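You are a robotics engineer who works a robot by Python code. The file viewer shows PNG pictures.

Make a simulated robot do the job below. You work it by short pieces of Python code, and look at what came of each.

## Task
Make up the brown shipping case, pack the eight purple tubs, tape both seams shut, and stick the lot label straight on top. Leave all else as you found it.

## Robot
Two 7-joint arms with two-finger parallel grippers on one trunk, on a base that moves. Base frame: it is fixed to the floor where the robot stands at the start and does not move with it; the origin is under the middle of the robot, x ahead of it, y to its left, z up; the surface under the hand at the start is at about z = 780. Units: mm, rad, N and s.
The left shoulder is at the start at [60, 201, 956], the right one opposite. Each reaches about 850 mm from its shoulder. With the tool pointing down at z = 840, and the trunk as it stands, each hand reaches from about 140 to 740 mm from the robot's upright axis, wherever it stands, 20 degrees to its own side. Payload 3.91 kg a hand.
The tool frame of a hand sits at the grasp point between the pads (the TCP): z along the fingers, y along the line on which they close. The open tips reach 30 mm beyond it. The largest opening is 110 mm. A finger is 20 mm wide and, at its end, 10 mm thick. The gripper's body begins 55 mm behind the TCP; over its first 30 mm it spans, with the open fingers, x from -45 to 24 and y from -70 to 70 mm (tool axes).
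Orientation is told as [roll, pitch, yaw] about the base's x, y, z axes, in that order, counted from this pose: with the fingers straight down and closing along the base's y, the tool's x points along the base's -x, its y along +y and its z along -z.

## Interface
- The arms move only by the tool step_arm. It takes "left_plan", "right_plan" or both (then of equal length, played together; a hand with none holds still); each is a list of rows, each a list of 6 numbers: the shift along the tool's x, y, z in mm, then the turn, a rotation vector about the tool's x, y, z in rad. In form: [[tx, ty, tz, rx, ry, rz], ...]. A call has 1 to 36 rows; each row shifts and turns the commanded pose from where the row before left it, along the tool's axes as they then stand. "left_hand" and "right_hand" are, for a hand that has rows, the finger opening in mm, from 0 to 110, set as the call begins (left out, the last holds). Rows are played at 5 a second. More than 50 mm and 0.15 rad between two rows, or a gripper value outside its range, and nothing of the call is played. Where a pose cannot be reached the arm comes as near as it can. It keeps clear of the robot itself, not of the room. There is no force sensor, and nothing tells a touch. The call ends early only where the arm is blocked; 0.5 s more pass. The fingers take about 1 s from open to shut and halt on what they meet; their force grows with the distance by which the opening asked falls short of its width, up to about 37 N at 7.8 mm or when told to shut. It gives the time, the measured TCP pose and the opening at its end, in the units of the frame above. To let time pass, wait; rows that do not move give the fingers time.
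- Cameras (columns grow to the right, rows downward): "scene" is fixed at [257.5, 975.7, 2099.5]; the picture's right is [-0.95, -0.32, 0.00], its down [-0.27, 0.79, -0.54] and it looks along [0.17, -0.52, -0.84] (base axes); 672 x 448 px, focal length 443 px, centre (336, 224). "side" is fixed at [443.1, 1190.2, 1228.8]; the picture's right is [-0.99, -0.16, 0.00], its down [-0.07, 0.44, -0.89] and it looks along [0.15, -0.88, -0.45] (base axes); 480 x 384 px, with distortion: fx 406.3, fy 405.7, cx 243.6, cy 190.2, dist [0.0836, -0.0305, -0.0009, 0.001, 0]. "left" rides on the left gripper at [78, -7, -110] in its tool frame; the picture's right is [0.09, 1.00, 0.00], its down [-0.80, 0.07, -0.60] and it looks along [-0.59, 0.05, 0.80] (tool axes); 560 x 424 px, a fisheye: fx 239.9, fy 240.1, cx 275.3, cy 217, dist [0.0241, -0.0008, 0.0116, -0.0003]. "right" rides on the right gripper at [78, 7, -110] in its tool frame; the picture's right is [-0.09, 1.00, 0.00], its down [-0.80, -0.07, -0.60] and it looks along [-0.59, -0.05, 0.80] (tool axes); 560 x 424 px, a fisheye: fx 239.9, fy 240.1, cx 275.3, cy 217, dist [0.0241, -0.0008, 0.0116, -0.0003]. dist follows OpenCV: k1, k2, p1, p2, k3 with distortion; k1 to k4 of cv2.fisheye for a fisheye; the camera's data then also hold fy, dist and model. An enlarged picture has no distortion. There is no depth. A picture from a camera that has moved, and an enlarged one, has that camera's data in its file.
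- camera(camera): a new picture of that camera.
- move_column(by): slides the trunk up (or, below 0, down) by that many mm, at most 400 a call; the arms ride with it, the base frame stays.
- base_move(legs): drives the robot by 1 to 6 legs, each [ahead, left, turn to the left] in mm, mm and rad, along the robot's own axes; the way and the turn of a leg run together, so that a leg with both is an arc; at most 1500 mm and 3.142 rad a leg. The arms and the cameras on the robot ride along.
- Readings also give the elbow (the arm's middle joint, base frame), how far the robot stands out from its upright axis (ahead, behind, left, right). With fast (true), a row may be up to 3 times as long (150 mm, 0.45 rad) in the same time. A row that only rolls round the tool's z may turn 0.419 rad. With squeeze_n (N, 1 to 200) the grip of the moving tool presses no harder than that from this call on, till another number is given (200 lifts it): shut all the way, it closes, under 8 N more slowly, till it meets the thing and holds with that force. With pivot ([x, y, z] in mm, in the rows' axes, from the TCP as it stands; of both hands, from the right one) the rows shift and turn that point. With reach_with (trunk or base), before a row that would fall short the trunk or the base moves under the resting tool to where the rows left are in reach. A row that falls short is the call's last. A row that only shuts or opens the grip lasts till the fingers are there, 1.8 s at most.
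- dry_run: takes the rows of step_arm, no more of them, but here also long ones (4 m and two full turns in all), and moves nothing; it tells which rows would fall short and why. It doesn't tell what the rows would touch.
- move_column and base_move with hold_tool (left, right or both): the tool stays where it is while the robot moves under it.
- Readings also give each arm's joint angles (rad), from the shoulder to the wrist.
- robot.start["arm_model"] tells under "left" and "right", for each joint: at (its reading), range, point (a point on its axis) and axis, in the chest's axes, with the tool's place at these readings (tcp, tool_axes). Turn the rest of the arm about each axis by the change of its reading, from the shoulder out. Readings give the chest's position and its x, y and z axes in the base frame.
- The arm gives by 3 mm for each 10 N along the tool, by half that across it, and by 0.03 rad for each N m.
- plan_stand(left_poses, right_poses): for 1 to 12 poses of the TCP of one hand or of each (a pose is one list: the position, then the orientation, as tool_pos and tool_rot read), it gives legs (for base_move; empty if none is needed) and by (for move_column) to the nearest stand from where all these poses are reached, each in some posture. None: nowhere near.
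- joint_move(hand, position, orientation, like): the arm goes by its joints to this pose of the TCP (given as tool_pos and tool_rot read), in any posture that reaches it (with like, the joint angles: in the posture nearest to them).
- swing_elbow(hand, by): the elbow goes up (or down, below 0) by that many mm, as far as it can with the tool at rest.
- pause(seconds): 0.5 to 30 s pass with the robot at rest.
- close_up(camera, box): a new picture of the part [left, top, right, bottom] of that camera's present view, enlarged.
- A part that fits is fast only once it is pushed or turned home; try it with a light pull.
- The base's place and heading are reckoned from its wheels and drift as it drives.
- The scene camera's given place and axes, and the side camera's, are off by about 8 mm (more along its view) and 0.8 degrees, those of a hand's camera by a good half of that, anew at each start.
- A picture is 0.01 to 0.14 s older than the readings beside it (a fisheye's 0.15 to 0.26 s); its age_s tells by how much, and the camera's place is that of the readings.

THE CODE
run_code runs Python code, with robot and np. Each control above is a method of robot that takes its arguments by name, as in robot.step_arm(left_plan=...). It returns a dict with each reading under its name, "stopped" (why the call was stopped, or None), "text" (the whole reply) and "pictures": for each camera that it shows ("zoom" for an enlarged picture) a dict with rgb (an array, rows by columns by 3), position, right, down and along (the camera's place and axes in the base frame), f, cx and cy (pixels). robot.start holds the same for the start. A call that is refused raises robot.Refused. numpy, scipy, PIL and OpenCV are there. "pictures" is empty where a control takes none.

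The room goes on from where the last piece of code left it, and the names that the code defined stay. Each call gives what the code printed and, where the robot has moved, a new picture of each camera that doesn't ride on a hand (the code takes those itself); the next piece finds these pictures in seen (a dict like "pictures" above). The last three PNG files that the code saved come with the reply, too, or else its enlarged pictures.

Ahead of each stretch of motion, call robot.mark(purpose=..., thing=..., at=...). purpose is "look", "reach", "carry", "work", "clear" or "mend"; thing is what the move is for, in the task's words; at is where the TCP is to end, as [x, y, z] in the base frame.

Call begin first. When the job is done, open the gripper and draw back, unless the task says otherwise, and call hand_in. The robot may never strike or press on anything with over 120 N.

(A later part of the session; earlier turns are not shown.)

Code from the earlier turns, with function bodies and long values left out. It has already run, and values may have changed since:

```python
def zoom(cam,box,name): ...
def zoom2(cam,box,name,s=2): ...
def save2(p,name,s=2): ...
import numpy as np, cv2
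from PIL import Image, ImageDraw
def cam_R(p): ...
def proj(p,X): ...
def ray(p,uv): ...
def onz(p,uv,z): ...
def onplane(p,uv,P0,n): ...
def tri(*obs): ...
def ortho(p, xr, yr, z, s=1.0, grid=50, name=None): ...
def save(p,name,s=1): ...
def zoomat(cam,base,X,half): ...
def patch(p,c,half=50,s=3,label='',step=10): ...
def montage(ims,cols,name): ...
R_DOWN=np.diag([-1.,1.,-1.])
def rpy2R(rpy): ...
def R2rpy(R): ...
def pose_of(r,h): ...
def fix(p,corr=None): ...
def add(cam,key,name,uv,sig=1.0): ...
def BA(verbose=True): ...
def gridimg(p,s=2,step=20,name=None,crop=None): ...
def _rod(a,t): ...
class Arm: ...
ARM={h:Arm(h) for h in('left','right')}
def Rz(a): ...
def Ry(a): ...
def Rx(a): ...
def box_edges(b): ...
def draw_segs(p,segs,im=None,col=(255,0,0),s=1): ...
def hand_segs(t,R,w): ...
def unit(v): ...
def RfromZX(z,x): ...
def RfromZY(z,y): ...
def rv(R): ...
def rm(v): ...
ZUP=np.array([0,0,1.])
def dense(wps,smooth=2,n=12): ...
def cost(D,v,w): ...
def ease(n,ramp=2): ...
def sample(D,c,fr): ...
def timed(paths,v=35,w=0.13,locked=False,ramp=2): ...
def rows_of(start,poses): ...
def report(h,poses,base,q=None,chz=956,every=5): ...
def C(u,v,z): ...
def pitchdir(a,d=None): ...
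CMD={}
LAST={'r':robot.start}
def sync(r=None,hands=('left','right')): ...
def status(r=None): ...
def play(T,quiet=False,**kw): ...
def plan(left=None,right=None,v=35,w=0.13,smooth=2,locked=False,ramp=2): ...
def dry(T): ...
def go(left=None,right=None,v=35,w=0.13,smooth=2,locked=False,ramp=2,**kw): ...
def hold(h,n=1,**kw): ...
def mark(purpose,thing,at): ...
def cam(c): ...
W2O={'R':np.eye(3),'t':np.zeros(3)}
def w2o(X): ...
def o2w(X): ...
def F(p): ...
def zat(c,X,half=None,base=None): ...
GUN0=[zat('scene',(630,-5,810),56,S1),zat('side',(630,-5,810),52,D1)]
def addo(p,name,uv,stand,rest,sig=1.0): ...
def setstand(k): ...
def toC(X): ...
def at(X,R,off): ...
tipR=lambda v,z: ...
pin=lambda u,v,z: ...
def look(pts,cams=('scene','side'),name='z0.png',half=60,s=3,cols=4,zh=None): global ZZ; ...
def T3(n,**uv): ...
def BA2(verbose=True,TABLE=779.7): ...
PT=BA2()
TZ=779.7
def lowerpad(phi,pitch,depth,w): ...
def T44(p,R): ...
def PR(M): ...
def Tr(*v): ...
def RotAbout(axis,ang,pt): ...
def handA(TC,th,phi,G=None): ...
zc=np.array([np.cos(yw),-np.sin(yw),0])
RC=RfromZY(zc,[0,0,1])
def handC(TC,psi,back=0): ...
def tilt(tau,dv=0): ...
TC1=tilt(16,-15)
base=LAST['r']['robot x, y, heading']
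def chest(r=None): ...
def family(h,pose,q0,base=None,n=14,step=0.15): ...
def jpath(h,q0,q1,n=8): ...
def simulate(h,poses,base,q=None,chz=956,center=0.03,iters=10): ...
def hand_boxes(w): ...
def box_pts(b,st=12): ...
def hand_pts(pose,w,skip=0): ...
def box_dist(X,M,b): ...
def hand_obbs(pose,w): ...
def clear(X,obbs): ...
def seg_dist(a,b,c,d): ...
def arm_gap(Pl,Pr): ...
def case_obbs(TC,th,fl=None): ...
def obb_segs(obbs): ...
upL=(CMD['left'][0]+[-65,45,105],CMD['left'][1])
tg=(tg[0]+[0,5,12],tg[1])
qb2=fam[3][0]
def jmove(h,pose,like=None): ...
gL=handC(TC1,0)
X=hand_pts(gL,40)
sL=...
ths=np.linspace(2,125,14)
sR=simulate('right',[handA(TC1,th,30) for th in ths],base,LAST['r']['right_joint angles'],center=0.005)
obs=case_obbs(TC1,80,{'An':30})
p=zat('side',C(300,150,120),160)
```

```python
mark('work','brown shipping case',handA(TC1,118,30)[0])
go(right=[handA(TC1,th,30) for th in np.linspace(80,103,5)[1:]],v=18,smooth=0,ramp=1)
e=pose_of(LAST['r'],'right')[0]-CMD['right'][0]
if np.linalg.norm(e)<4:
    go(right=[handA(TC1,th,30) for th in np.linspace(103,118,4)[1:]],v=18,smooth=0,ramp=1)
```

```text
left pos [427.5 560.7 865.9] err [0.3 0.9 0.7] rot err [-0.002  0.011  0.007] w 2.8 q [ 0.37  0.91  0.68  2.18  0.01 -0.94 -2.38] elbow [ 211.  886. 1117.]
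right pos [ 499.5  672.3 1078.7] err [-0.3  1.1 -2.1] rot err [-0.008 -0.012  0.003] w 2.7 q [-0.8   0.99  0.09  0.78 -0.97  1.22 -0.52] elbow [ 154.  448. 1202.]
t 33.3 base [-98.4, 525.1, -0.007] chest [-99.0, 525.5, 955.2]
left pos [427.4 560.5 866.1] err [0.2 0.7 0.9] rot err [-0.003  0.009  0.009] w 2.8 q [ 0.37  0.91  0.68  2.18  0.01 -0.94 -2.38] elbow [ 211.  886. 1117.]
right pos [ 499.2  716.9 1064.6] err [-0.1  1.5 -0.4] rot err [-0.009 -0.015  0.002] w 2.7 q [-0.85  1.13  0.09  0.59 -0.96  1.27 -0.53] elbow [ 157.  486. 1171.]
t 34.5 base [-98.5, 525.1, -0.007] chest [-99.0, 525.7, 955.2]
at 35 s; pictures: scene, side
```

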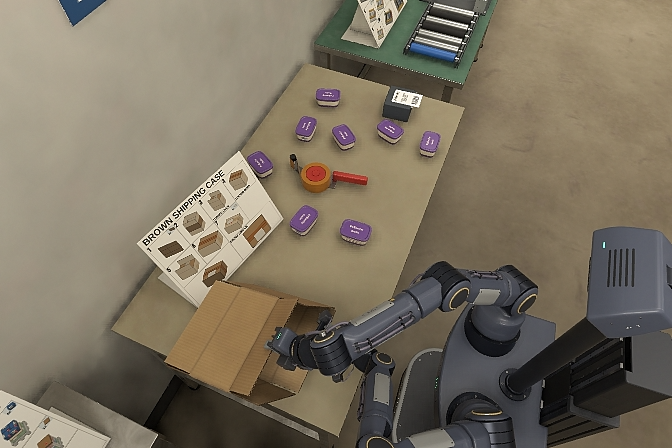

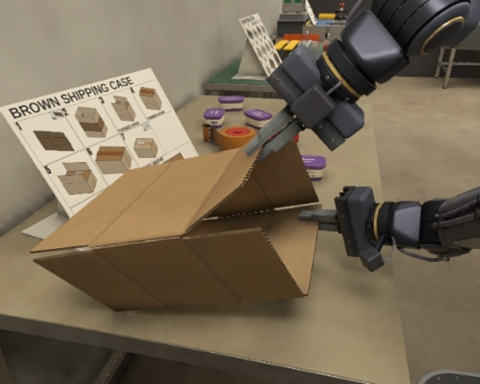

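```python
CEN=np.array([153.65,306.6,93.85])
def standing(xc,yc,yaw,dz=0):
    R=Rz(yaw)@np.stack([[0,0,-1.],[0,1,0],[1,0,0]],1); return T44(np.array([xc,yc,TZ+153.65+dz])-R@CEN,R)
def mixT(A,B,t,tp=None):
    tp=t if tp is None else tp
    ca=A[:3,:3]@CEN+A[:3,3]; cb=B[:3,:3]@CEN+B[:3,3]; R=A[:3,:3]@rm(rv(A[:3,:3].T@B[:3,:3])*t)
    return T44(ca*(1-tp)+cb*tp-R@CEN,R)
UP=170
TC2=Tr(0,0,UP)@TC1; TCs=standing(425,415,0)
def standup(t):
    tr=min(1,t/0.8); tr=tr*tr*(3-2*tr)*0.5+tr*0.5
    M=mixT(TC2,standing(425,415,0,22),tr,min(1,t/0.85))
    if t>0.85: M=Tr(0,0,-22*(t-0.85)/0.15)@M
    return M,30-24*tr,28*tr
ts=np.linspace(0,1,21)
PRr=[handA(standup(t)[0],90,standup(t)[1]) for t in ts]; PLl=[handC(standup(t)[0],standup(t)[2]) for t in ts]
q90=simulate('right',[handA(TC1,th,30) for th in np.linspace(118,90,6)],base,LAST['r']['right_joint angles'],center=0.005)[-1][0]
sR=simulate('right',PRr,base,q90,chz=956+UP,center=0.005); sL=simulate('left',PLl,base,LAST['r']['left_joint angles'],chz=956+UP,center=0.005)
for i in range(0,21,2):
    M,ph,ps=standup(ts[i]); ob=case_obbs(M,90,{'An':ph,'Cn':ps}); Xc=np.array([a for a,b in obb_segs(ob.values())]+[b for a,b in obb_segs(ob.values())])
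    print(round(ts[i],2),sL[i][0].round(2),sR[i][0].round(2),round(sL[i][1]),round(sR[i][1]),'armgap',round(arm_gap(sL[i][3],sR[i][3])),'hands',round(clear(hand_pts(PRr[i],4),hand_obbs(PLl[i],4))),'zmin',round(Xc[:,2].min()-TZ),'xmax',round(Xc[:,0].max()))
print(sL[-1][3][[3,5]],sR[-1][3][[3,5]])
```

```text
0.0 [ 0.36  0.92  0.66  2.18 -0.01 -0.94 -2.37] [-0.75  0.87  0.07  0.93 -0.94  1.17 -0.52] 0 0 armgap 275 hands 145 zmin 170 xmax 780
0.1 [ 0.25  0.89  0.66  2.22  0.15 -0.98 -2.37] [-0.7   0.82  0.1   0.98 -0.89  1.18 -0.58] 0 0 armgap 274 hands 145 zmin 142 xmax 764
0.2 [ 0.12  0.84  0.67  2.25  0.37 -0.97 -2.37] [-0.63  0.82  0.13  0.94 -0.81  1.24 -0.69] 0 0 armgap 276 hands 146 zmin 112 xmax 745
0.3 [-0.01  0.77  0.69  2.23  0.65 -0.9  -2.41] [-0.55  0.85  0.16  0.85 -0.72  1.34 -0.82] 0 0 armgap 268 hands 146 zmin 84 xmax 720
0.4 [-0.14  0.7   0.68  2.16  0.96 -0.8  -2.51] [-0.48  0.92  0.19  0.7  -0.64  1.47 -0.96] 0 0 armgap 219 hands 145 zmin 62 xmax 688
0.5 [-0.24  0.67  0.67  2.06  1.3  -0.73 -2.69] [-0.42  1.02  0.2   0.52 -0.59  1.61 -1.08] 0 0 armgap 165 hands 145 zmin 48 xmax 650
0.6 [-0.3   0.7   0.7   1.94  1.58 -0.76 -2.88] [-0.36  1.14  0.21  0.33 -0.56  1.76 -1.2 ] 0 0 armgap 115 hands 145 zmin 39 xmax 608
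0.7 [-0.33  0.76  0.74  1.82  1.74 -0.83 -3.  ] [-0.31  1.22  0.21  0.21 -0.54  1.86 -1.28] 0 0 armgap 85 hands 145 zmin 35 xmax 566
0.8 [-0.35  0.85  0.8   1.74  1.79 -0.91 -3.  ] [-0.25  1.19  0.22  0.32 -0.51  1.84 -1.3 ] 0 0 armgap 80 hands 145 zmin 30 xmax 538
0.9 [-0.38  0.89  0.79  1.75  1.74 -0.91 -2.95] [-0.2   1.1   0.22  0.55 -0.5   1.72 -1.26] 0 0 armgap 90 hands 145 zmin 15 xmax 528
1.0 [-0.38  0.91  0.78  1.76  1.69 -0.89 -2.91] [-0.19  1.1   0.22  0.59 -0.49  1.68 -1.25] 0 0 armgap 94 hands 145 zmin 0 xmax 528
[[ 207.781  701.734 1355.15 ]
 [ 206.776  412.65  1237.871]] [[ 252.121  321.497 1291.34 ]
 [ 548.244  419.789 1293.679]]
at 35 s; pictures: none, as the robot has not moved
```

```python
mark('work','brown shipping case',handA(TC1,90,30)[0])
go(right=[handA(TC1,th,30) for th in np.linspace(118,90,6)[1:]],v=22,smooth=0,ramp=1,quiet=True)
mark('clear','lower flap of the case',CMD['left'][0])
hold('left',1,left_hand=36)
obs=case_obbs(TC1,90,{'An':30})
p=zat('side',C(300,150,120),160); draw_segs(F(p),obb_segs(obs.values()),s=2.5).save('z0.png')
p=zat('scene',C(300,150,120),100); draw_segs(F(p),obb_segs(obs.values()),s=2).save('z1.png')
p=cam('left'); draw_segs(F(p),obb_segs([obs['Cn'],obs['Bn'],obs['Dn']]),s=2).save('z2.png')
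```

```text
left pos [427.8 559.6 864.8] err [ 0.6 -0.2 -0.4] rot err [-0.001  0.003 -0.003] w 35.7 q [ 0.37  0.92  0.68  2.18 -0.01 -0.94 -2.38] elbow [ 212.  886. 1112.]
right pos [ 495.6  632.2 1083.5] err [-1.8  1.5 -1.7] rot err [-0.003 -0.009 -0.002] w 2.3 q [-0.76  0.86  0.07  0.95 -0.96  1.16 -0.5 ] elbow [ 144.  416. 1223.]
t 37.4 base [-98.5, 525.1, -0.007] chest [-99.2, 525.2, 955.3]
at 37 s; pictures: scene, side, z0.png, z1.png, z2.png
```

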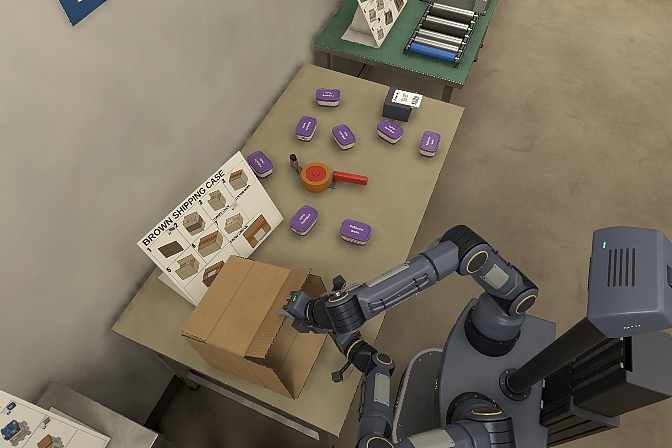

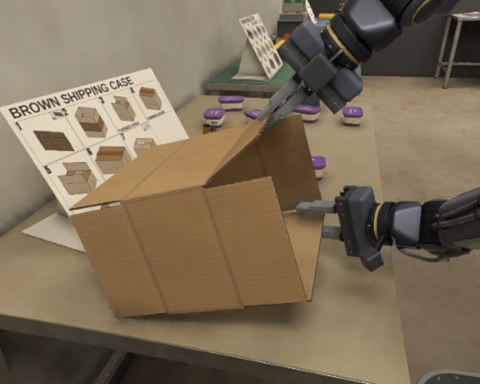

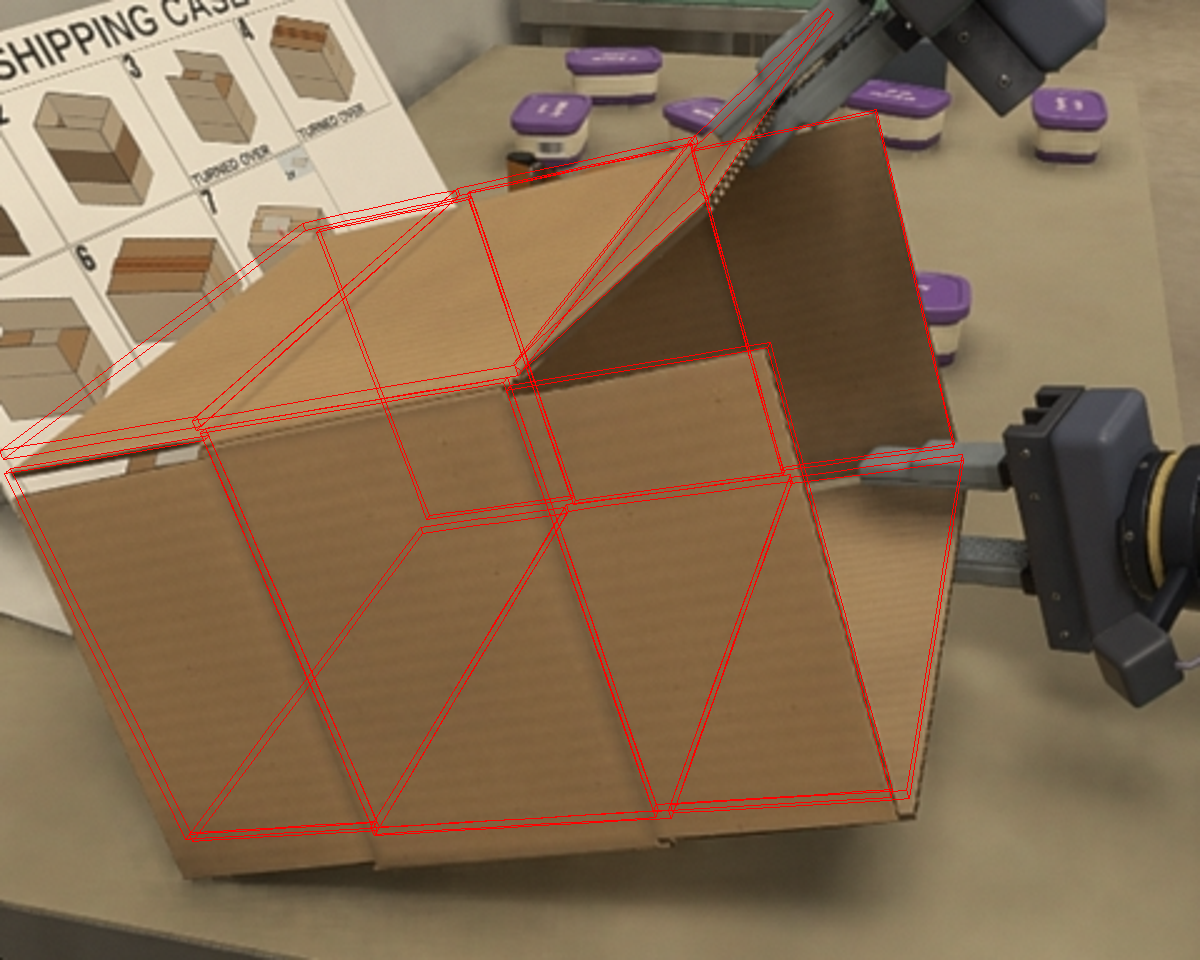

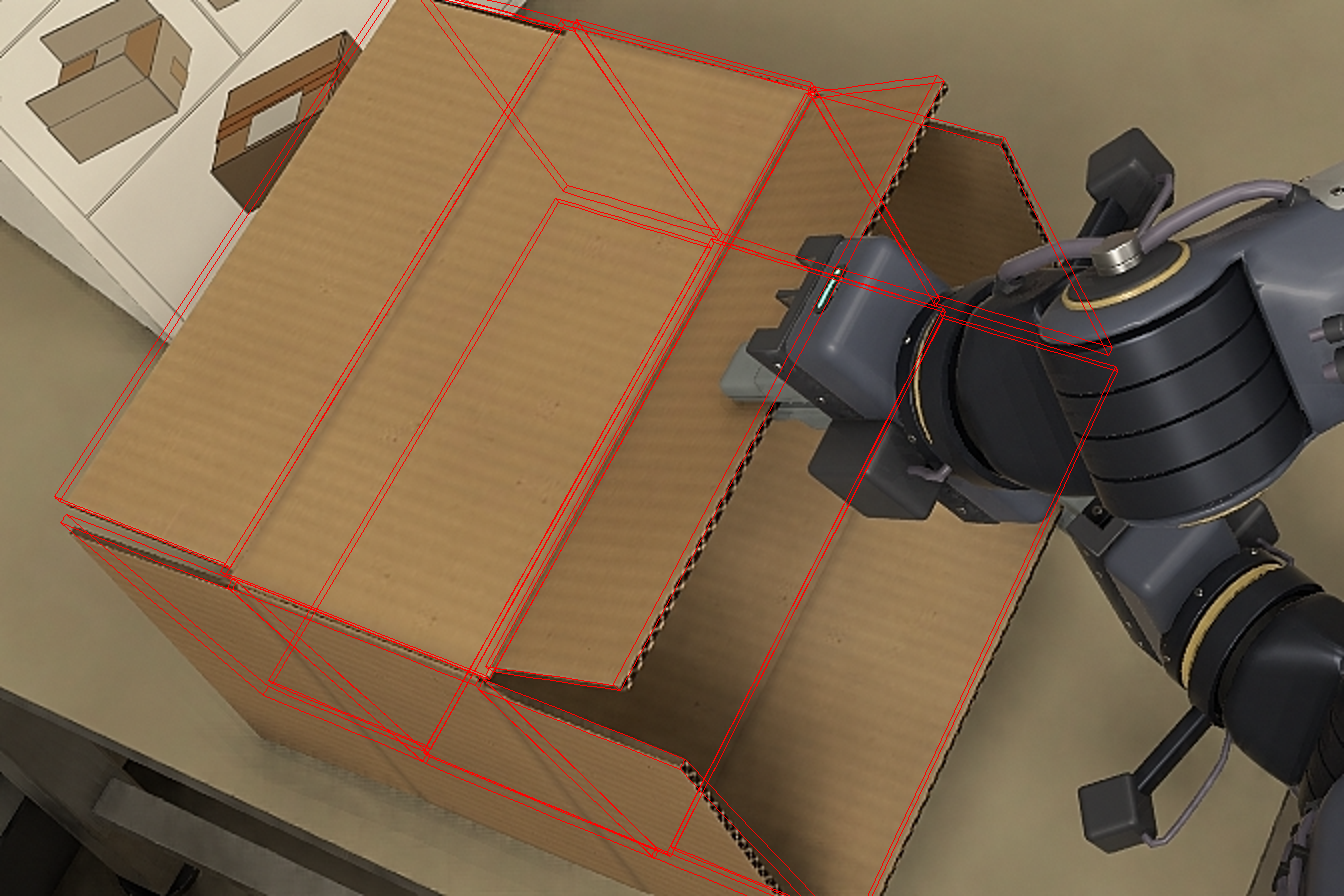

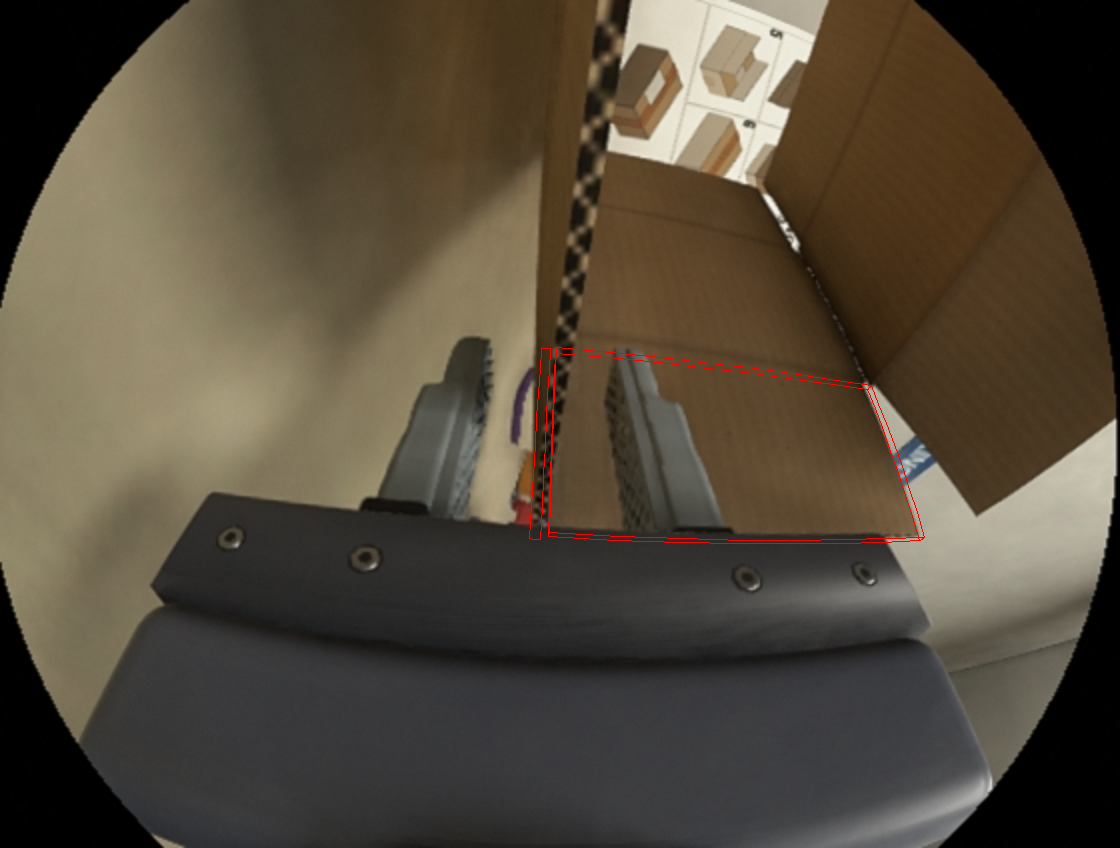

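```python
def cpt(TC,v,u,n): return (TC@np.array([v,u,n,1.0]))[:3]
look({'Cn':cpt(TC1,0.5,450,3.85),'Bb':cpt(TC1,4.5,457,7),'Bt':cpt(TC1,4.5,440.5,181),'Bft':cpt(TC1,303,440.5,181)},half=70,s=2.5)
```

```text
at 37 s; pictures: z0.png
```

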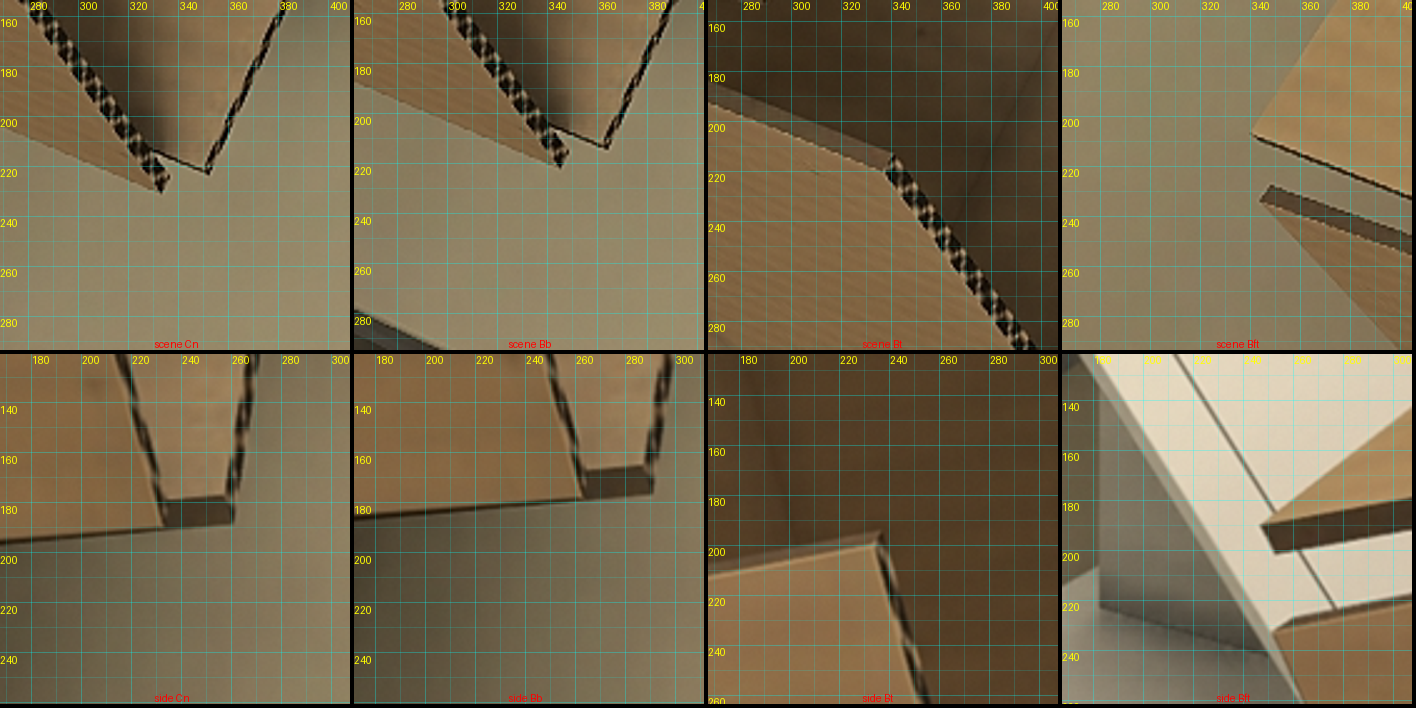

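```python
Ti=np.linalg.inv(TC1)
def inC(X): return (Ti@np.array([*X,1]))[:3].round(1)
cn=T3('Cn',scene=(351.5,221.5),side=(258.5,177)); bb=T3('Bb',scene=(345,221.5),side=(261.5,177.5)); bt=T3('Bt',scene=(337.5,220.5),side=(234,198.5)); bf=T3('Bft',scene=(343.5,234),side=(251,232)); af=T3('Bft',scene=(340.5,207),side=(246.5,189.5))
print(inC(cn),inC(bb),inC(bt),inC(bf),inC(af))
d=inC(bt)-inC(bb); print('theta',90+np.degrees(np.arctan2(d[1],d[2])),np.linalg.norm(d), np.linalg.norm(bf-bt))
```

```text
Cn [433.5 772.8 869.9] [0.5, 0.5]
Bb [439.4 779.2 871.4] [0.3, 0.3]
Bt [ 490.4  760.1 1035.6] [0.3, 0.3]
Bft [774.2 735.4 944.5] [0.1, 0.1]
Bft [779.2 726.2 950.4] [0.0, 0.0]
[ -4.3 446.9   4.5] [  0.4 453.8   7.4] [  5.6 439.4 179.7] [304.6 440.9 170.7] [308.6 432.1 177.9]
theta 85.22259851618745 172.9788715421626 299.1188825345386
at 37 s; pictures: none, as the robot has not moved
```

```python
PH=28.3
TC1b=T44(*CMD['right'])@np.linalg.inv(T44(*handA(np.eye(4),85.3,PH)))
print((np.linalg.inv(TC1b)@np.array([*cn,1]))[:3].round(1),(np.linalg.inv(TC1b)@np.array([*bb,1]))[:3].round(1),(np.linalg.inv(TC1b)@np.array([*bt,1]))[:3].round(1))
GC=T44(np.array([38,238,2.2])-30*zc,RC); gL=handC(TC1b,0)
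ths=np.linspace(85.3,127,8); sR=simulate('right',[handA(TC1b,th,PH) for th in ths],base,LAST['r']['right_joint angles'],center=0.005)
print(sR[-1][0].round(2),sR[-1][1],'L-case',clear(hand_pts(gL,4),[v for k,v in case_obbs(TC1b,127,{'An':PH}).items() if k!='Cn']))
mark('reach','lower flap of the case',gL[0])
T=plan(left=[gL],v=18,ramp=1); play(T,quiet=True); hold('left',1,left_hand=0,quiet=True)
mark('work','brown shipping case',handA(TC1b,90,PH)[0])
go(right=[handA(TC1b,th,PH) for th in ths[1:]],v=22,smooth=0,ramp=1)
go(right=[handA(TC1b,th,PH) for th in np.linspace(127,90,7)[1:]],v=24,smooth=0,ramp=1,quiet=True)
mark('clear','lower flap of the case',handC(TC1b,0,75)[0])
hold('left',1,left_hand=30)
obs=case_obbs(TC1b,90,{'An':PH})
p=zat('side',C(300,150,120),160); draw_segs(F(p),obb_segs(obs.values()),s=2.5).save('z0.png')
```

```text
[  1.1 432.2   1.2] [  5.6 439.    4.2] [  5.8 424.7 176.6]
[-0.89  1.33  0.08  0.26 -0.92  1.37 -0.62] 2.6785602179928272e-08 L-case 35.3027158723898
left pos [427.1 589.4 868.8] err [1.9 0.5 0.6] rot err [0.002 0.007 0.001] w 2.5 q [ 0.46  0.84  0.7   2.2  -0.02 -0.84 -2.36] elbow [ 187.  906. 1129.]
right pos [ 498.3  756.5 1052. ] err [0.4 2.2 0.7] rot err [-0.004 -0.017  0.002] w 2.4 q [-0.9   1.3   0.07  0.33 -0.93  1.34 -0.58] elbow [ 162.  532. 1130.]
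t 41.2 base [-98.4, 525.1, -0.007] chest [-99.5, 525.6, 957.3]
left pos [425.6 588.1 869.5] err [ 0.4 -0.8  1.3] rot err [0.004 0.002 0.002] w 29.9 q [ 0.46  0.84  0.7   2.2  -0.03 -0.84 -2.36] elbow [ 187.  907. 1129.]
right pos [ 497.7  646.5 1085.3] err [-1.2  1.1 -0.5] rot err [-0.001 -0.009  0.002] w 2.5 q [-0.77  0.9   0.09  0.89 -0.96  1.18 -0.51] elbow [ 147.  423. 1217.]
t 43.5 base [-98.5, 525.1, -0.007] chest [-99.3, 526.2, 955.6]
at 44 s; pictures: scene, side, z0.png
```

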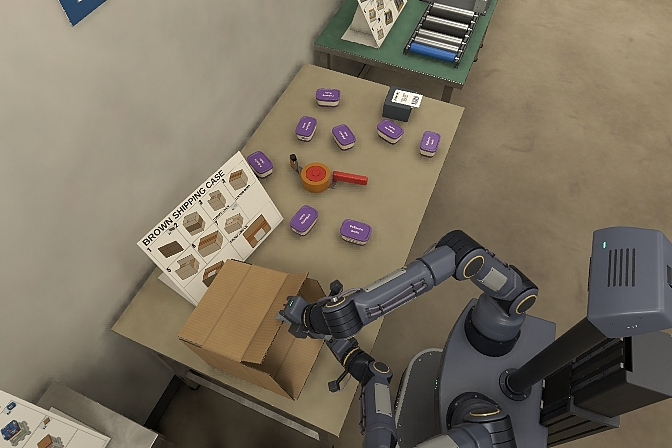

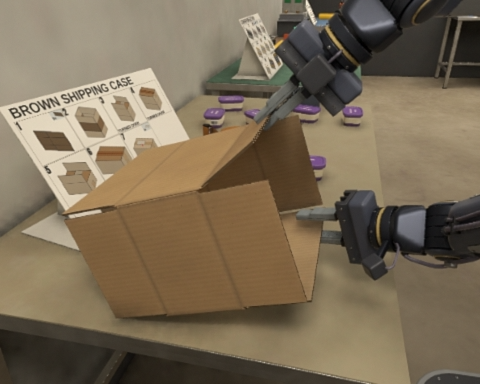

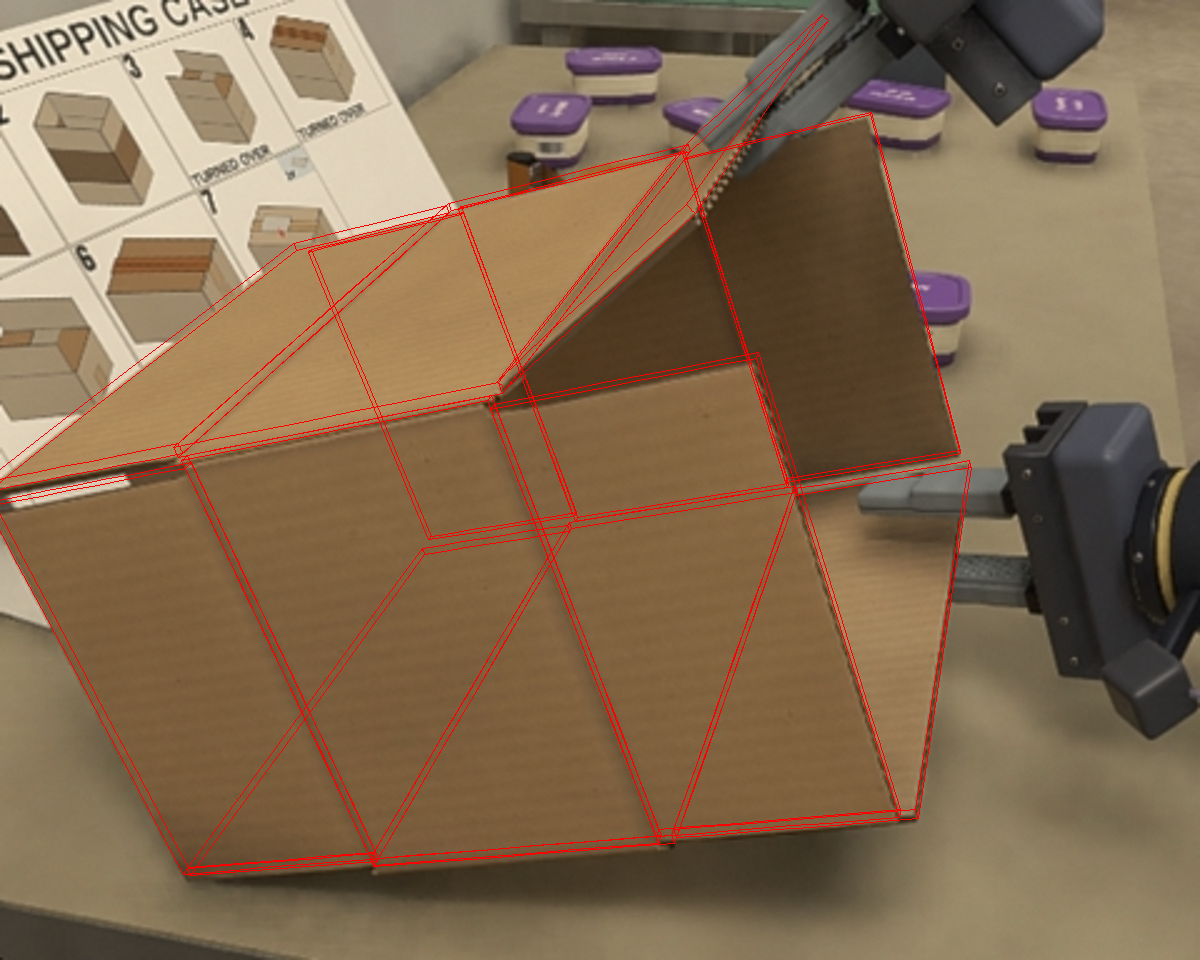

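```python
def Wc(p): return fix(p)
ortho(Wc(GUN0[0]),(450,800),(-100,100),833,3.5,grid=10,name='g0.png')
a=gridimg(GUN0[1],2.5,10); b=gridimg(GUN0[0],2,10,crop=(100,100,620,380))
a.save('z0.png'); b.save('z1.png'); Image.open('g0.png').save('z2.png')
print(PT['hub'],PT['roller'],PT['bladeT'],PT['bladeR'])
```

```text
[661.619  12.159 838.981] [772.485 -37.082 835.902] [758.511 -12.827 834.688] [751.094 -22.185 835.525]
at 44 s; pictures: z0.png, z1.png, z2.png
```

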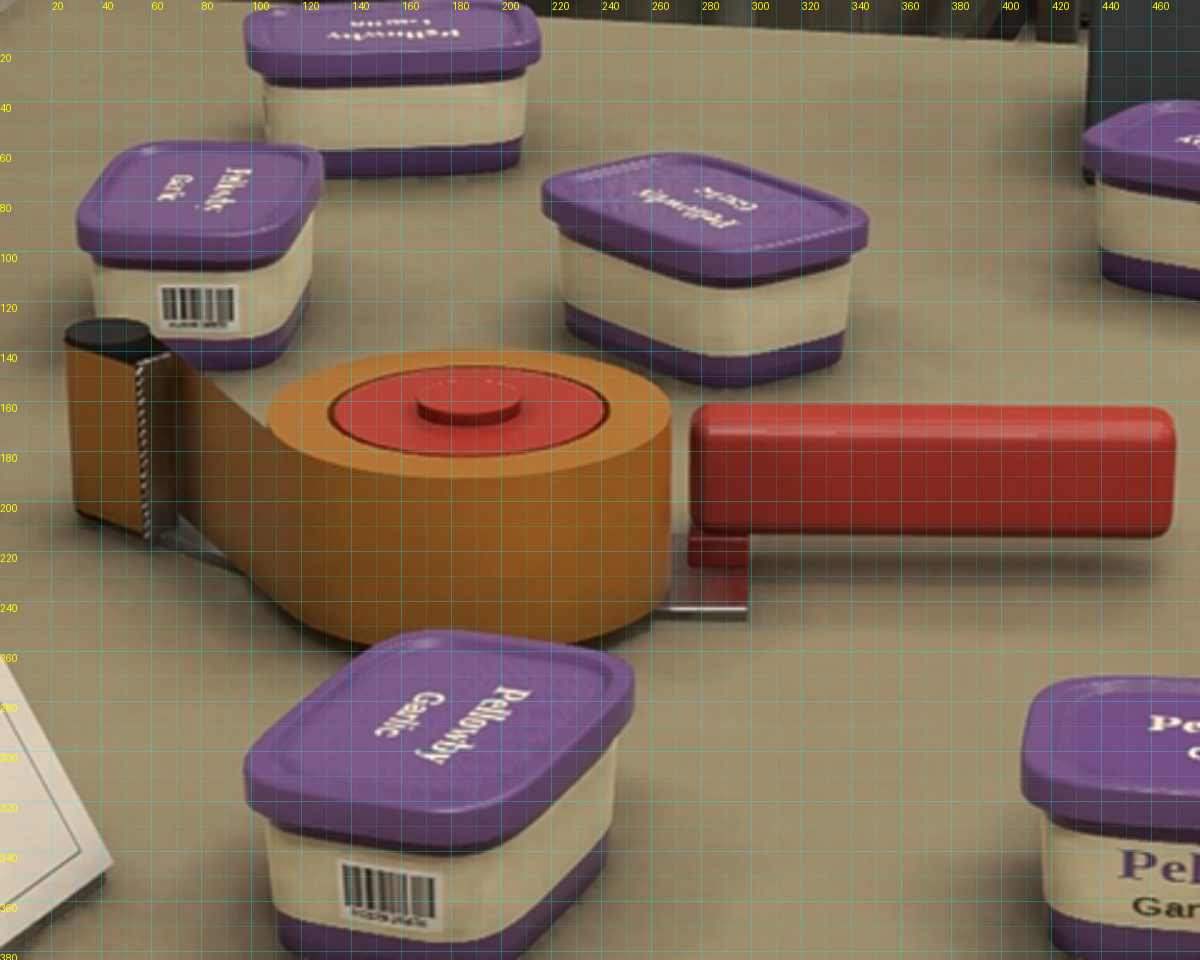

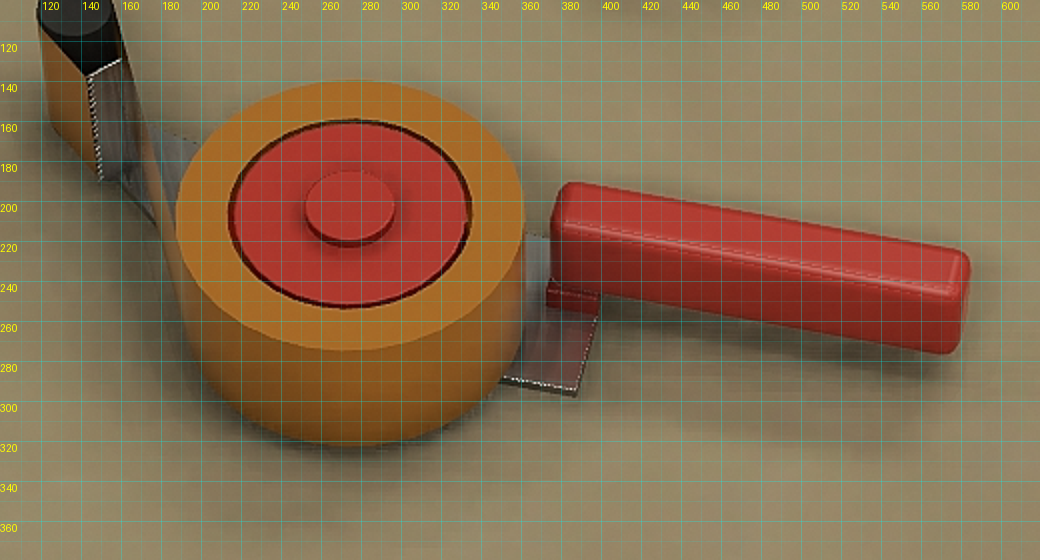

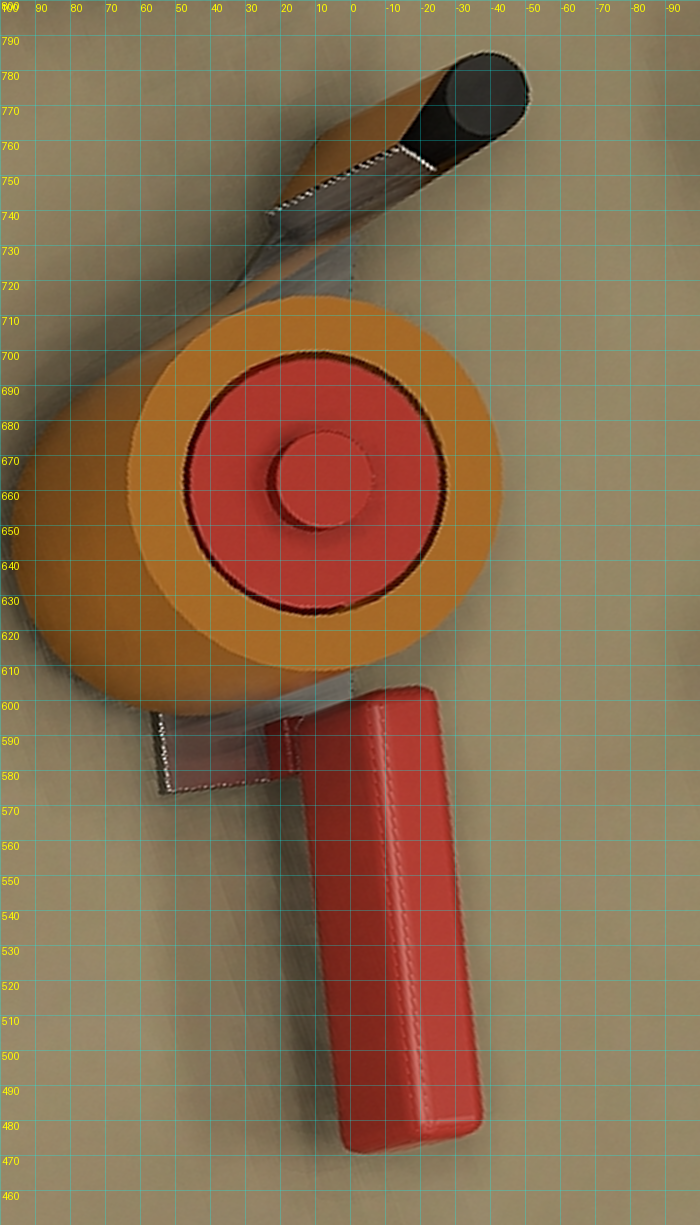

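```python
gy=np.radians(6.5); GW=T44(np.array([772.5,-37.1,810.0]),Rz(gy))   # gun frame in the world
def gun_grip(gam,flip=1,hh=-222,zz=8):
    g=np.radians(gam); return T44(np.array([hh,42.5,zz]),RfromZY([np.sin(g),0,-np.cos(g)],[0,flip,0]))
def gun_at(X,s,psi):
    s=unit(s); a=np.cross(ZUP,s); p=np.radians(psi); h=-(s*np.cos(p)+ZUP*np.sin(p)); return T44(X,np.stack([h,np.cross(a,h),a],1))
def stroke(cen,s,top,psis=(100,95,60,45,25,50)):
    c=np.array([cen[0],cen[1],0]); s=unit(s)
    pts=[(-146,-55),(-146,12),(-60,12),(146,12),(146,-55),(146,-55)]
    return [gun_at(c+s*a+ZUP*(top+b),s,p) for (a,b),p in zip(pts,psis)]
def margin(h,o): 
    lim=ARM[h].lim; Q=np.array([x[0] for x in o]); m=np.minimum(Q-lim[:,0],lim[:,1]-Q).min(0); return m
def evalopt(cen,yaw,sgn,gam,flip,base,chz=1146,top=TZ+221,verbose=False):
    G=gun_grip(gam,flip); s=Rz(np.radians(yaw))@np.array([0,sgn,0.])
    pick=PR(T44(W2O['t'],W2O['R'])@GW@G)
    p0=(np.array([base[0]+380,base[1]-250,chz+60]),R_DOWN)
    o0=simulate('right',timed({'right':dense([p0,(pick[0]+[0,0,120],pick[1]),pick])},v=30,w=0.12)['right'],base,ARM['right'].q0,chz,0.005)
    W=[PR(M@G) for M in stroke(cen,s,top)]
    o1=simulate('right',timed({'right':dense([pick,(pick[0]+[-30,0,200],pick[1]),(W[0][0]-s*40,W[0][1])])},v=30,w=0.12)['right'],base,o0[-1][0],chz,0.005)
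    o2=simulate('right',timed({'right':dense(W,0)},v=20,w=0.08)['right'],base,o1[-1][0],chz,0.005)
    print(cen,'yaw',yaw,'dir',sgn,'gam',gam,'flip',flip,'base',base,'| err',[round(max(x[1] for x in o)+100*max(x[2] for x in o)) for o in(o0,o1,o2)],'margin',margin('right',o0[-3:]+o1+o2).round(2))
    if verbose:
        for x in [o0[-1]]+o2[::4]+[o2[-1]]: print('   ',x[0].round(2),x[3][3].round(),x[3][5].round())
    return o2
b0=(-98.5,525.1,-0.007)
for yaw in(0,25,45,70):
  for gam in(45,65):
    for flip in(1,-1):
        evalopt((425,415),yaw,1,gam,flip,b0)
for yaw in(0,-30):
  for gam in(45,65):
        evalopt((425,415),yaw,-1,gam,1,b0)
```

```text
(425, 415) yaw 0 dir 1 gam 45 flip 1 base (-98.5, 525.1, -0.007) | err [0, 0, 0] margin [0.81 0.41 1.07 0.44 1.19 0.2  0.05]
(425, 415) yaw 0 dir 1 gam 45 flip -1 base (-98.5, 525.1, -0.007) | err [0, 0, 0] margin [1.22 0.42 2.22 0.44 1.5  0.28 1.53]
(425, 415) yaw 0 dir 1 gam 65 flip 1 base (-98.5, 525.1, -0.007) | err [0, 0, 189] margin [0.96 0.   1.19 0.   1.18 0.   0.  ]
(425, 415) yaw 0 dir 1 gam 65 flip -1 base (-98.5, 525.1, -0.007) | err [0, 0, 251] margin [1.26 0.   2.11 0.   1.19 0.   2.22]
(425, 415) yaw 25 dir 1 gam 45 flip 1 base (-98.5, 525.1, -0.007) | err [0, 0, 1] margin [0.2  0.07 1.02 0.71 1.99 1.03 0.  ]
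(425, 415) yaw 25 dir 1 gam 45 flip -1 base (-98.5, 525.1, -0.007) | err [0, 187, 408] margin [0.23 0.   0.16 0.71 1.28 0.53 0.  ]
(425, 415) yaw 25 dir 1 gam 65 flip 1 base (-98.5, 525.1, -0.007) | err [0, 0, 2] margin [0.41 0.02 0.81 0.82 1.95 0.58 0.  ]
(425, 415) yaw 25 dir 1 gam 65 flip -1 base (-98.5, 525.1, -0.007) | err [0, 213, 499] margin [0.63 0.   0.   0.82 1.18 0.24 0.  ]
(425, 415) yaw 45 dir 1 gam 45 flip 1 base (-98.5, 525.1, -0.007) | err [0, 0, 92] margin [0.   0.45 1.12 0.39 2.22 0.61 0.  ]
(425, 415) yaw 45 dir 1 gam 45 flip -1 base (-98.5, 525.1, -0.007) | err [0, 204, 297] margin [0.   0.   0.54 0.36 1.2  0.37 0.  ]
(425, 415) yaw 45 dir 1 gam 65 flip 1 base (-98.5, 525.1, -0.007) | err [0, 161, 42] margin [0.   0.35 1.01 0.   1.97 0.1  0.  ]
(425, 415) yaw 45 dir 1 gam 65 flip -1 base (-98.5, 525.1, -0.007) | err [0, 251, 343] margin [0.   0.   0.   0.01 1.19 0.21 0.  ]
(425, 415) yaw 70 dir 1 gam 45 flip 1 base (-98.5, 525.1, -0.007) | err [0, 375, 249] margin [1.38 0.38 0.37 0.   2.12 0.   0.47]
(425, 415) yaw 70 dir 1 gam 45 flip -1 base (-98.5, 525.1, -0.007) | err [0, 368, 502] margin [0.   0.6  0.   0.   0.   0.27 0.  ]
(425, 415) yaw 70 dir 1 gam 65 flip 1 base (-98.5, 525.1, -0.007) | err [0, 441, 376] margin [0.   0.   0.29 0.   1.33 0.   0.31]
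(425, 415) yaw 70 dir 1 gam 65 flip -1 base (-98.5, 525.1, -0.007) | err [0, 412, 362] margin [0.   0.   0.   0.   1.17 0.12 0.  ]
(425, 415) yaw 0 dir -1 gam 45 flip 1 base (-98.5, 525.1, -0.007) | err [0, 325, 349] margin [1.38 0.11 2.16 0.   2.64 0.   1.7 ]
(425, 415) yaw 0 dir -1 gam 65 flip 1 base (-98.5, 525.1, -0.007) | err [0, 253, 250] margin [1.03 0.28 1.55 0.   2.44 0.   1.19]
(425, 415) yaw -30 dir -1 gam 45 flip 1 base (-98.5, 525.1, -0.007) | err [0, 458, 394] margin [1.26 0.02 2.15 0.   2.52 0.   1.4 ]
(425, 415) yaw -30 dir -1 gam 65 flip 1 base (-98.5, 525.1, -0.007) | err [0, 453, 377] margin [1.03 0.11 1.55 0.   2.21 0.   1.19]
at 44 s; pictures: none, as the robot has not moved
```

```python
for a in [((425,415),0,1,45,1,b0),((425,415),0,1,45,-1,b0),((425,415),10,1,45,-1,b0),((425,415),0,1,35,-1,b0),((425,415),0,1,45,1,(-98,650,0)),((425,415),10,1,40,1,(-98,600,0))]:
    evalopt(*a,verbose=True)
```

```text
(425, 415) yaw 0 dir 1 gam 45 flip 1 base (-98.5, 525.1, -0.007) | err [0, 0, 0] margin [0.81 0.41 1.07 0.44 1.19 0.2  0.05]
    [ 0.87  1.3   0.41  0.81  0.18  0.38 -1.3 ] [ 165.   56. 1146.] [402. -31. 963.]
    [ 1.35  0.37  1.32  1.87 -0.83  0.46 -2.81] [ -18.  104. 1402.] [ 272.  166. 1306.]
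    [ 1.39  0.27  1.49  1.78 -0.8   0.64 -2.78] [ -28.  129. 1422.] [ 272.  198. 1375.]
    [ 0.84  0.23  1.19  1.86 -1.2   0.8  -2.35] [   6.  156. 1436.] [ 272.  307. 1372.]
    [ 0.35  0.42  1.05  1.84 -1.5   1.21 -2.12] [  85.  172. 1420.] [ 272.  416. 1363.]
    [-0.04  0.62  0.9   1.73 -1.62  1.52 -2.08] [ 154.  236. 1407.] [ 272.  518. 1349.]
    [-0.31  0.8   0.78  1.56 -1.65  1.66 -2.06] [ 187.  311. 1393.] [ 272.  606. 1335.]
    [-0.55  0.98  0.66  1.31 -1.65  1.74 -2.11] [ 196.  395. 1374.] [ 272.  692. 1320.]
    [-0.77  1.18  0.54  0.97 -1.65  1.78 -2.25] [ 183.  482. 1341.] [ 272.  779. 1304.]
    [-0.89  1.42  0.39  0.74 -1.66  1.8  -2.35] [ 170.  547. 1284.] [ 272.  835. 1222.]
    [-0.95  1.62  0.29  0.54 -1.65  1.79 -2.45] [ 155.  585. 1226.] [ 272.  865. 1152.]
    [-0.82  1.24  0.35  1.03 -1.53  1.65 -2.11] [ 177.  504. 1328.] [ 272.  786. 1235.]
    [-0.79  1.16  0.36  1.11 -1.5   1.6  -2.05] [ 177.  482. 1348.] [ 272.  764. 1254.]
(425, 415) yaw 0 dir 1 gam 45 flip -1 base (-98.5, 525.1, -0.007) | err [0, 0, 0] margin [1.22 0.42 2.22 0.44 1.5  0.28 1.53]
    [ 0.62  1.28 -0.26  0.81  1.18  0.55  1.39] [ 218.  110. 1172.] [402. -31. 963.]
    [ 0.35  0.14  0.08  1.87  0.18  0.34 -0.51] [  -1.  193. 1455.] [ 272.  166. 1306.]
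    [ 0.14  0.05  0.03  1.78 -0.22  0.5  -0.09] [ -27.  205. 1462.] [ 272.  198. 1375.]
    [-0.12  0.1   0.09  1.86 -0.95  0.62  0.64] [ -10.  211. 1463.] [ 272.  308. 1372.]
    [-0.34  0.26  0.16  1.84 -1.26  0.92  0.95] [  37.  237. 1463.] [ 272.  416. 1363.]
    [-0.54  0.47  0.19  1.73 -1.36  1.2   1.04] [  87.  291. 1457.] [ 272.  519. 1349.]
    [-0.68  0.67  0.19  1.56 -1.36  1.36  1.06] [ 119.  355. 1441.] [ 272.  606. 1335.]
    [-0.82  0.88  0.17  1.31 -1.34  1.49  1.01] [ 136.  428. 1413.] [ 272.  693. 1320.]
    [-0.94  1.13  0.13  0.96 -1.33  1.6   0.88] [ 138.  504. 1367.] [ 272.  779. 1304.]
    [-1.    1.39  0.05  0.74 -1.35  1.67  0.78] [ 137.  565. 1299.] [ 272.  835. 1222.]
    [-1.03  1.61 -0.02  0.54 -1.35  1.71  0.69] [ 133.  598. 1234.] [ 272.  865. 1152.]
    [-0.97  1.22  0.03  1.02 -1.27  1.5   1.  ] [ 138.  527. 1346.] [ 272.  786. 1235.]
    [-0.95  1.13  0.03  1.11 -1.25  1.44  1.06] [ 136.  507. 1366.] [ 272.  764. 1254.]
(425, 415) yaw 10 dir 1 gam 45 flip -1 base (-98.5, 525.1, -0.007) | err [0, 0, 0] margin [1.1  0.66 2.23 0.78 1.52 0.45 1.53]
    [ 0.62  1.28 -0.26  0.81  1.18  0.55  1.39] [ 218.  110. 1172.] [402. -31. 963.]
    [ 0.42  0.27  0.15  1.68  0.31  0.49 -0.76] [  38.  176. 1440.] [ 318.  143. 1306.]
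    [ 0.22  0.17  0.07  1.63  0.05  0.59 -0.48] [  11.  197. 1455.] [ 312.  175. 1375.]
    [-0.15  0.14 -0.02  1.79 -0.64  0.51  0.19] [   2.  214. 1463.] [ 293.  283. 1372.]
    [-0.44  0.22 -0.03  1.86 -1.16  0.7   0.73] [  22.  238. 1467.] [ 274.  389. 1363.]
    [-0.64  0.37  0.02  1.82 -1.33  0.97  0.92] [  55.  283. 1467.] [ 256.  490. 1349.]
    [-0.79  0.55  0.05  1.72 -1.34  1.14  1.01] [  81.  340. 1460.] [ 241.  576. 1335.]
    [-0.92  0.74  0.06  1.54 -1.31  1.29  1.01] [  96.  406. 1443.] [ 226.  662. 1320.]
    [-1.03  0.95  0.06  1.3  -1.28  1.43  0.95] [  99.  476. 1412.] [ 211.  747. 1304.]
    [-1.11  1.19 -0.    1.16 -1.31  1.5   0.94] [  99.  542. 1361.] [ 201.  802. 1222.]
    [-1.14  1.38 -0.06  1.05 -1.31  1.54  0.91] [  96.  583. 1312.] [ 196.  832. 1152.]
    [-1.07  1.06 -0.03  1.35 -1.26  1.33  1.09] [ 100.  507. 1391.] [ 210.  754. 1235.]
    [-1.05  0.98 -0.02  1.41 -1.25  1.27  1.12] [  99.  486. 1406.] [ 214.  732. 1254.]
(425, 415) yaw 0 dir 1 gam 35 flip -1 base (-98.5, 525.1, -0.007) | err [0, 0, 0] margin [0.91 0.53 1.51 0.66 1.11 0.31 1.19]
    [ 0.54  1.31 -0.42  0.71  0.91  0.63  1.78] [ 235.  133. 1170.] [429. -28. 986.]
    [ 1.13  0.18  0.9   1.99  0.14  0.08 -0.54] [ -18.  157. 1440.] [ 249.  171. 1279.]
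    [ 0.83  0.01  0.69  1.91 -0.15  0.24 -0.17] [ -41.  204. 1462.] [ 249.  201. 1347.]
    [ 0.53  0.08  0.74  1.99 -1.39  0.48  1.03] [ -20.  194. 1458.] [ 249.  304. 1345.]
    [ 0.23  0.29  0.82  1.97 -1.64  0.97  1.2 ] [  50.  190. 1443.] [ 249.  406. 1338.]
    [-0.08  0.53  0.77  1.87 -1.73  1.34  1.19] [ 127.  235. 1425.] [ 249.  504. 1326.]
    [-0.33  0.73  0.69  1.7  -1.75  1.52  1.19] [ 169.  304. 1409.] [ 249.  590. 1313.]
    [-0.55  0.92  0.6   1.47 -1.75  1.62  1.13] [ 185.  383. 1388.] [ 249.  675. 1299.]
    [-0.75  1.11  0.51  1.16 -1.74  1.67  1.01] [ 180.  464. 1358.] [ 249.  760. 1285.]
    [-0.86  1.33  0.37  0.98 -1.75  1.69  0.92] [ 172.  528. 1308.] [ 249.  813. 1206.]
    [-0.92  1.5   0.27  0.83 -1.73  1.69  0.86] [ 162.  567. 1260.] [ 249.  841. 1139.]
    [-0.82  1.19  0.32  1.21 -1.65  1.55  1.16] [ 173.  493. 1344.] [ 249.  767. 1215.]
    [-0.79  1.11  0.33  1.28 -1.63  1.51  1.21] [ 171.  473. 1361.] [ 249.  747. 1233.]
(425, 415) yaw 0 dir 1 gam 45 flip 1 base (-98, 650, 0) | err [147, 129, 0] margin [0.71 0.39 0.68 0.   1.1  0.18 0.  ]
    [ 0.85  1.67  0.15  0.03  0.36  1.07 -1.23] [ 182.  223. 1029.] [388.  20. 912.]
    [ 1.52  0.98  1.83  1.61 -1.3   1.03 -2.92] [ -26.  120. 1226.] [ 272.  166. 1306.]
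    [ 1.47  0.84  1.89  1.57 -1.27  1.12 -2.89] [ -16.  136. 1273.] [ 272.  198. 1375.]
    [ 1.38  0.65  1.8   1.77 -1.43  1.06 -2.63] [  -3.  167. 1330.] [ 272.  307. 1372.]
    [ 1.08  0.47  1.57  1.89 -1.55  1.12 -2.39] [  31.  219. 1384.] [ 272.  416. 1363.]
    [ 0.56  0.49  1.25  1.9  -1.67  1.37 -2.23] [  94.  266. 1397.] [ 272.  518. 1349.]
    [ 0.18  0.63  1.07  1.83 -1.72  1.58 -2.13] [ 155.  322. 1390.] [ 272.  606. 1335.]
    [-0.14  0.78  0.9   1.68 -1.74  1.72 -2.1 ] [ 195.  396. 1382.] [ 272.  692. 1320.]
    [-0.4   0.94  0.75  1.47 -1.74  1.8  -2.12] [ 210.  480. 1371.] [ 272.  779. 1304.]
    [-0.56  1.13  0.56  1.37 -1.76  1.82 -2.11] [ 217.  551. 1339.] [ 272.  835. 1222.]
    [-0.66  1.27  0.41  1.28 -1.74  1.81 -2.11] [ 214.  601. 1308.] [ 272.  865. 1152.]
    [-0.53  0.97  0.47  1.53 -1.64  1.61 -1.95] [ 200.  515. 1373.] [ 272.  786. 1235.]
    [-0.49  0.9   0.48  1.58 -1.61  1.55 -1.92] [ 192.  494. 1387.] [ 272.  764. 1254.]
(425, 415) yaw 10 dir 1 gam 40 flip 1 base (-98, 600, 0) | err [0, 12, 0] margin [0.85 0.53 0.64 0.11 1.02 0.21 0.  ]
    [ 0.8   1.53  0.16  0.14  0.26  0.85 -1.19] [ 194.  165. 1077.] [415. -30. 975.]
    [ 1.35  1.15  1.89  1.59 -1.43  1.08 -2.98] [  27.   68. 1173.] [ 305.  143. 1293.]
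    [ 1.3   0.99  1.93  1.56 -1.39  1.14 -2.94] [  34.   79. 1227.] [ 300.  174. 1361.]
    [ 1.25  0.82  1.84  1.8  -1.55  1.08 -2.68] [  37.  100. 1283.] [ 281.  279. 1359.]
    [ 1.03  0.62  1.66  1.94 -1.7   1.11 -2.42] [  61.  145. 1346.] [ 263.  383. 1351.]
    [ 0.59  0.55  1.38  1.99 -1.78  1.29 -2.24] [ 105.  207. 1383.] [ 246.  482. 1338.]
    [ 0.19  0.64  1.16  1.95 -1.82  1.5  -2.12] [ 158.  270. 1387.] [ 231.  567. 1324.]
    [-0.15  0.78  0.99  1.83 -1.82  1.66 -2.07] [ 193.  349. 1385.] [ 216.  651. 1310.]
    [-0.44  0.92  0.83  1.65 -1.81  1.75 -2.07] [ 202.  435. 1379.] [ 201.  735. 1295.]
    [-0.62  1.1   0.62  1.57 -1.84  1.79 -2.04] [ 203.  509. 1352.] [ 191.  789. 1214.]
    [-0.74  1.24  0.46  1.49 -1.83  1.78 -2.02] [ 195.  562. 1324.] [ 186.  818. 1146.]
    [-0.59  0.95  0.54  1.71 -1.74  1.57 -1.87] [ 187.  474. 1384.] [ 200.  742. 1225.]
    [-0.55  0.87  0.55  1.75 -1.72  1.5  -1.85] [ 180.  451. 1397.] [ 203.  722. 1244.]
at 44 s; pictures: none, as the robot has not moved
```

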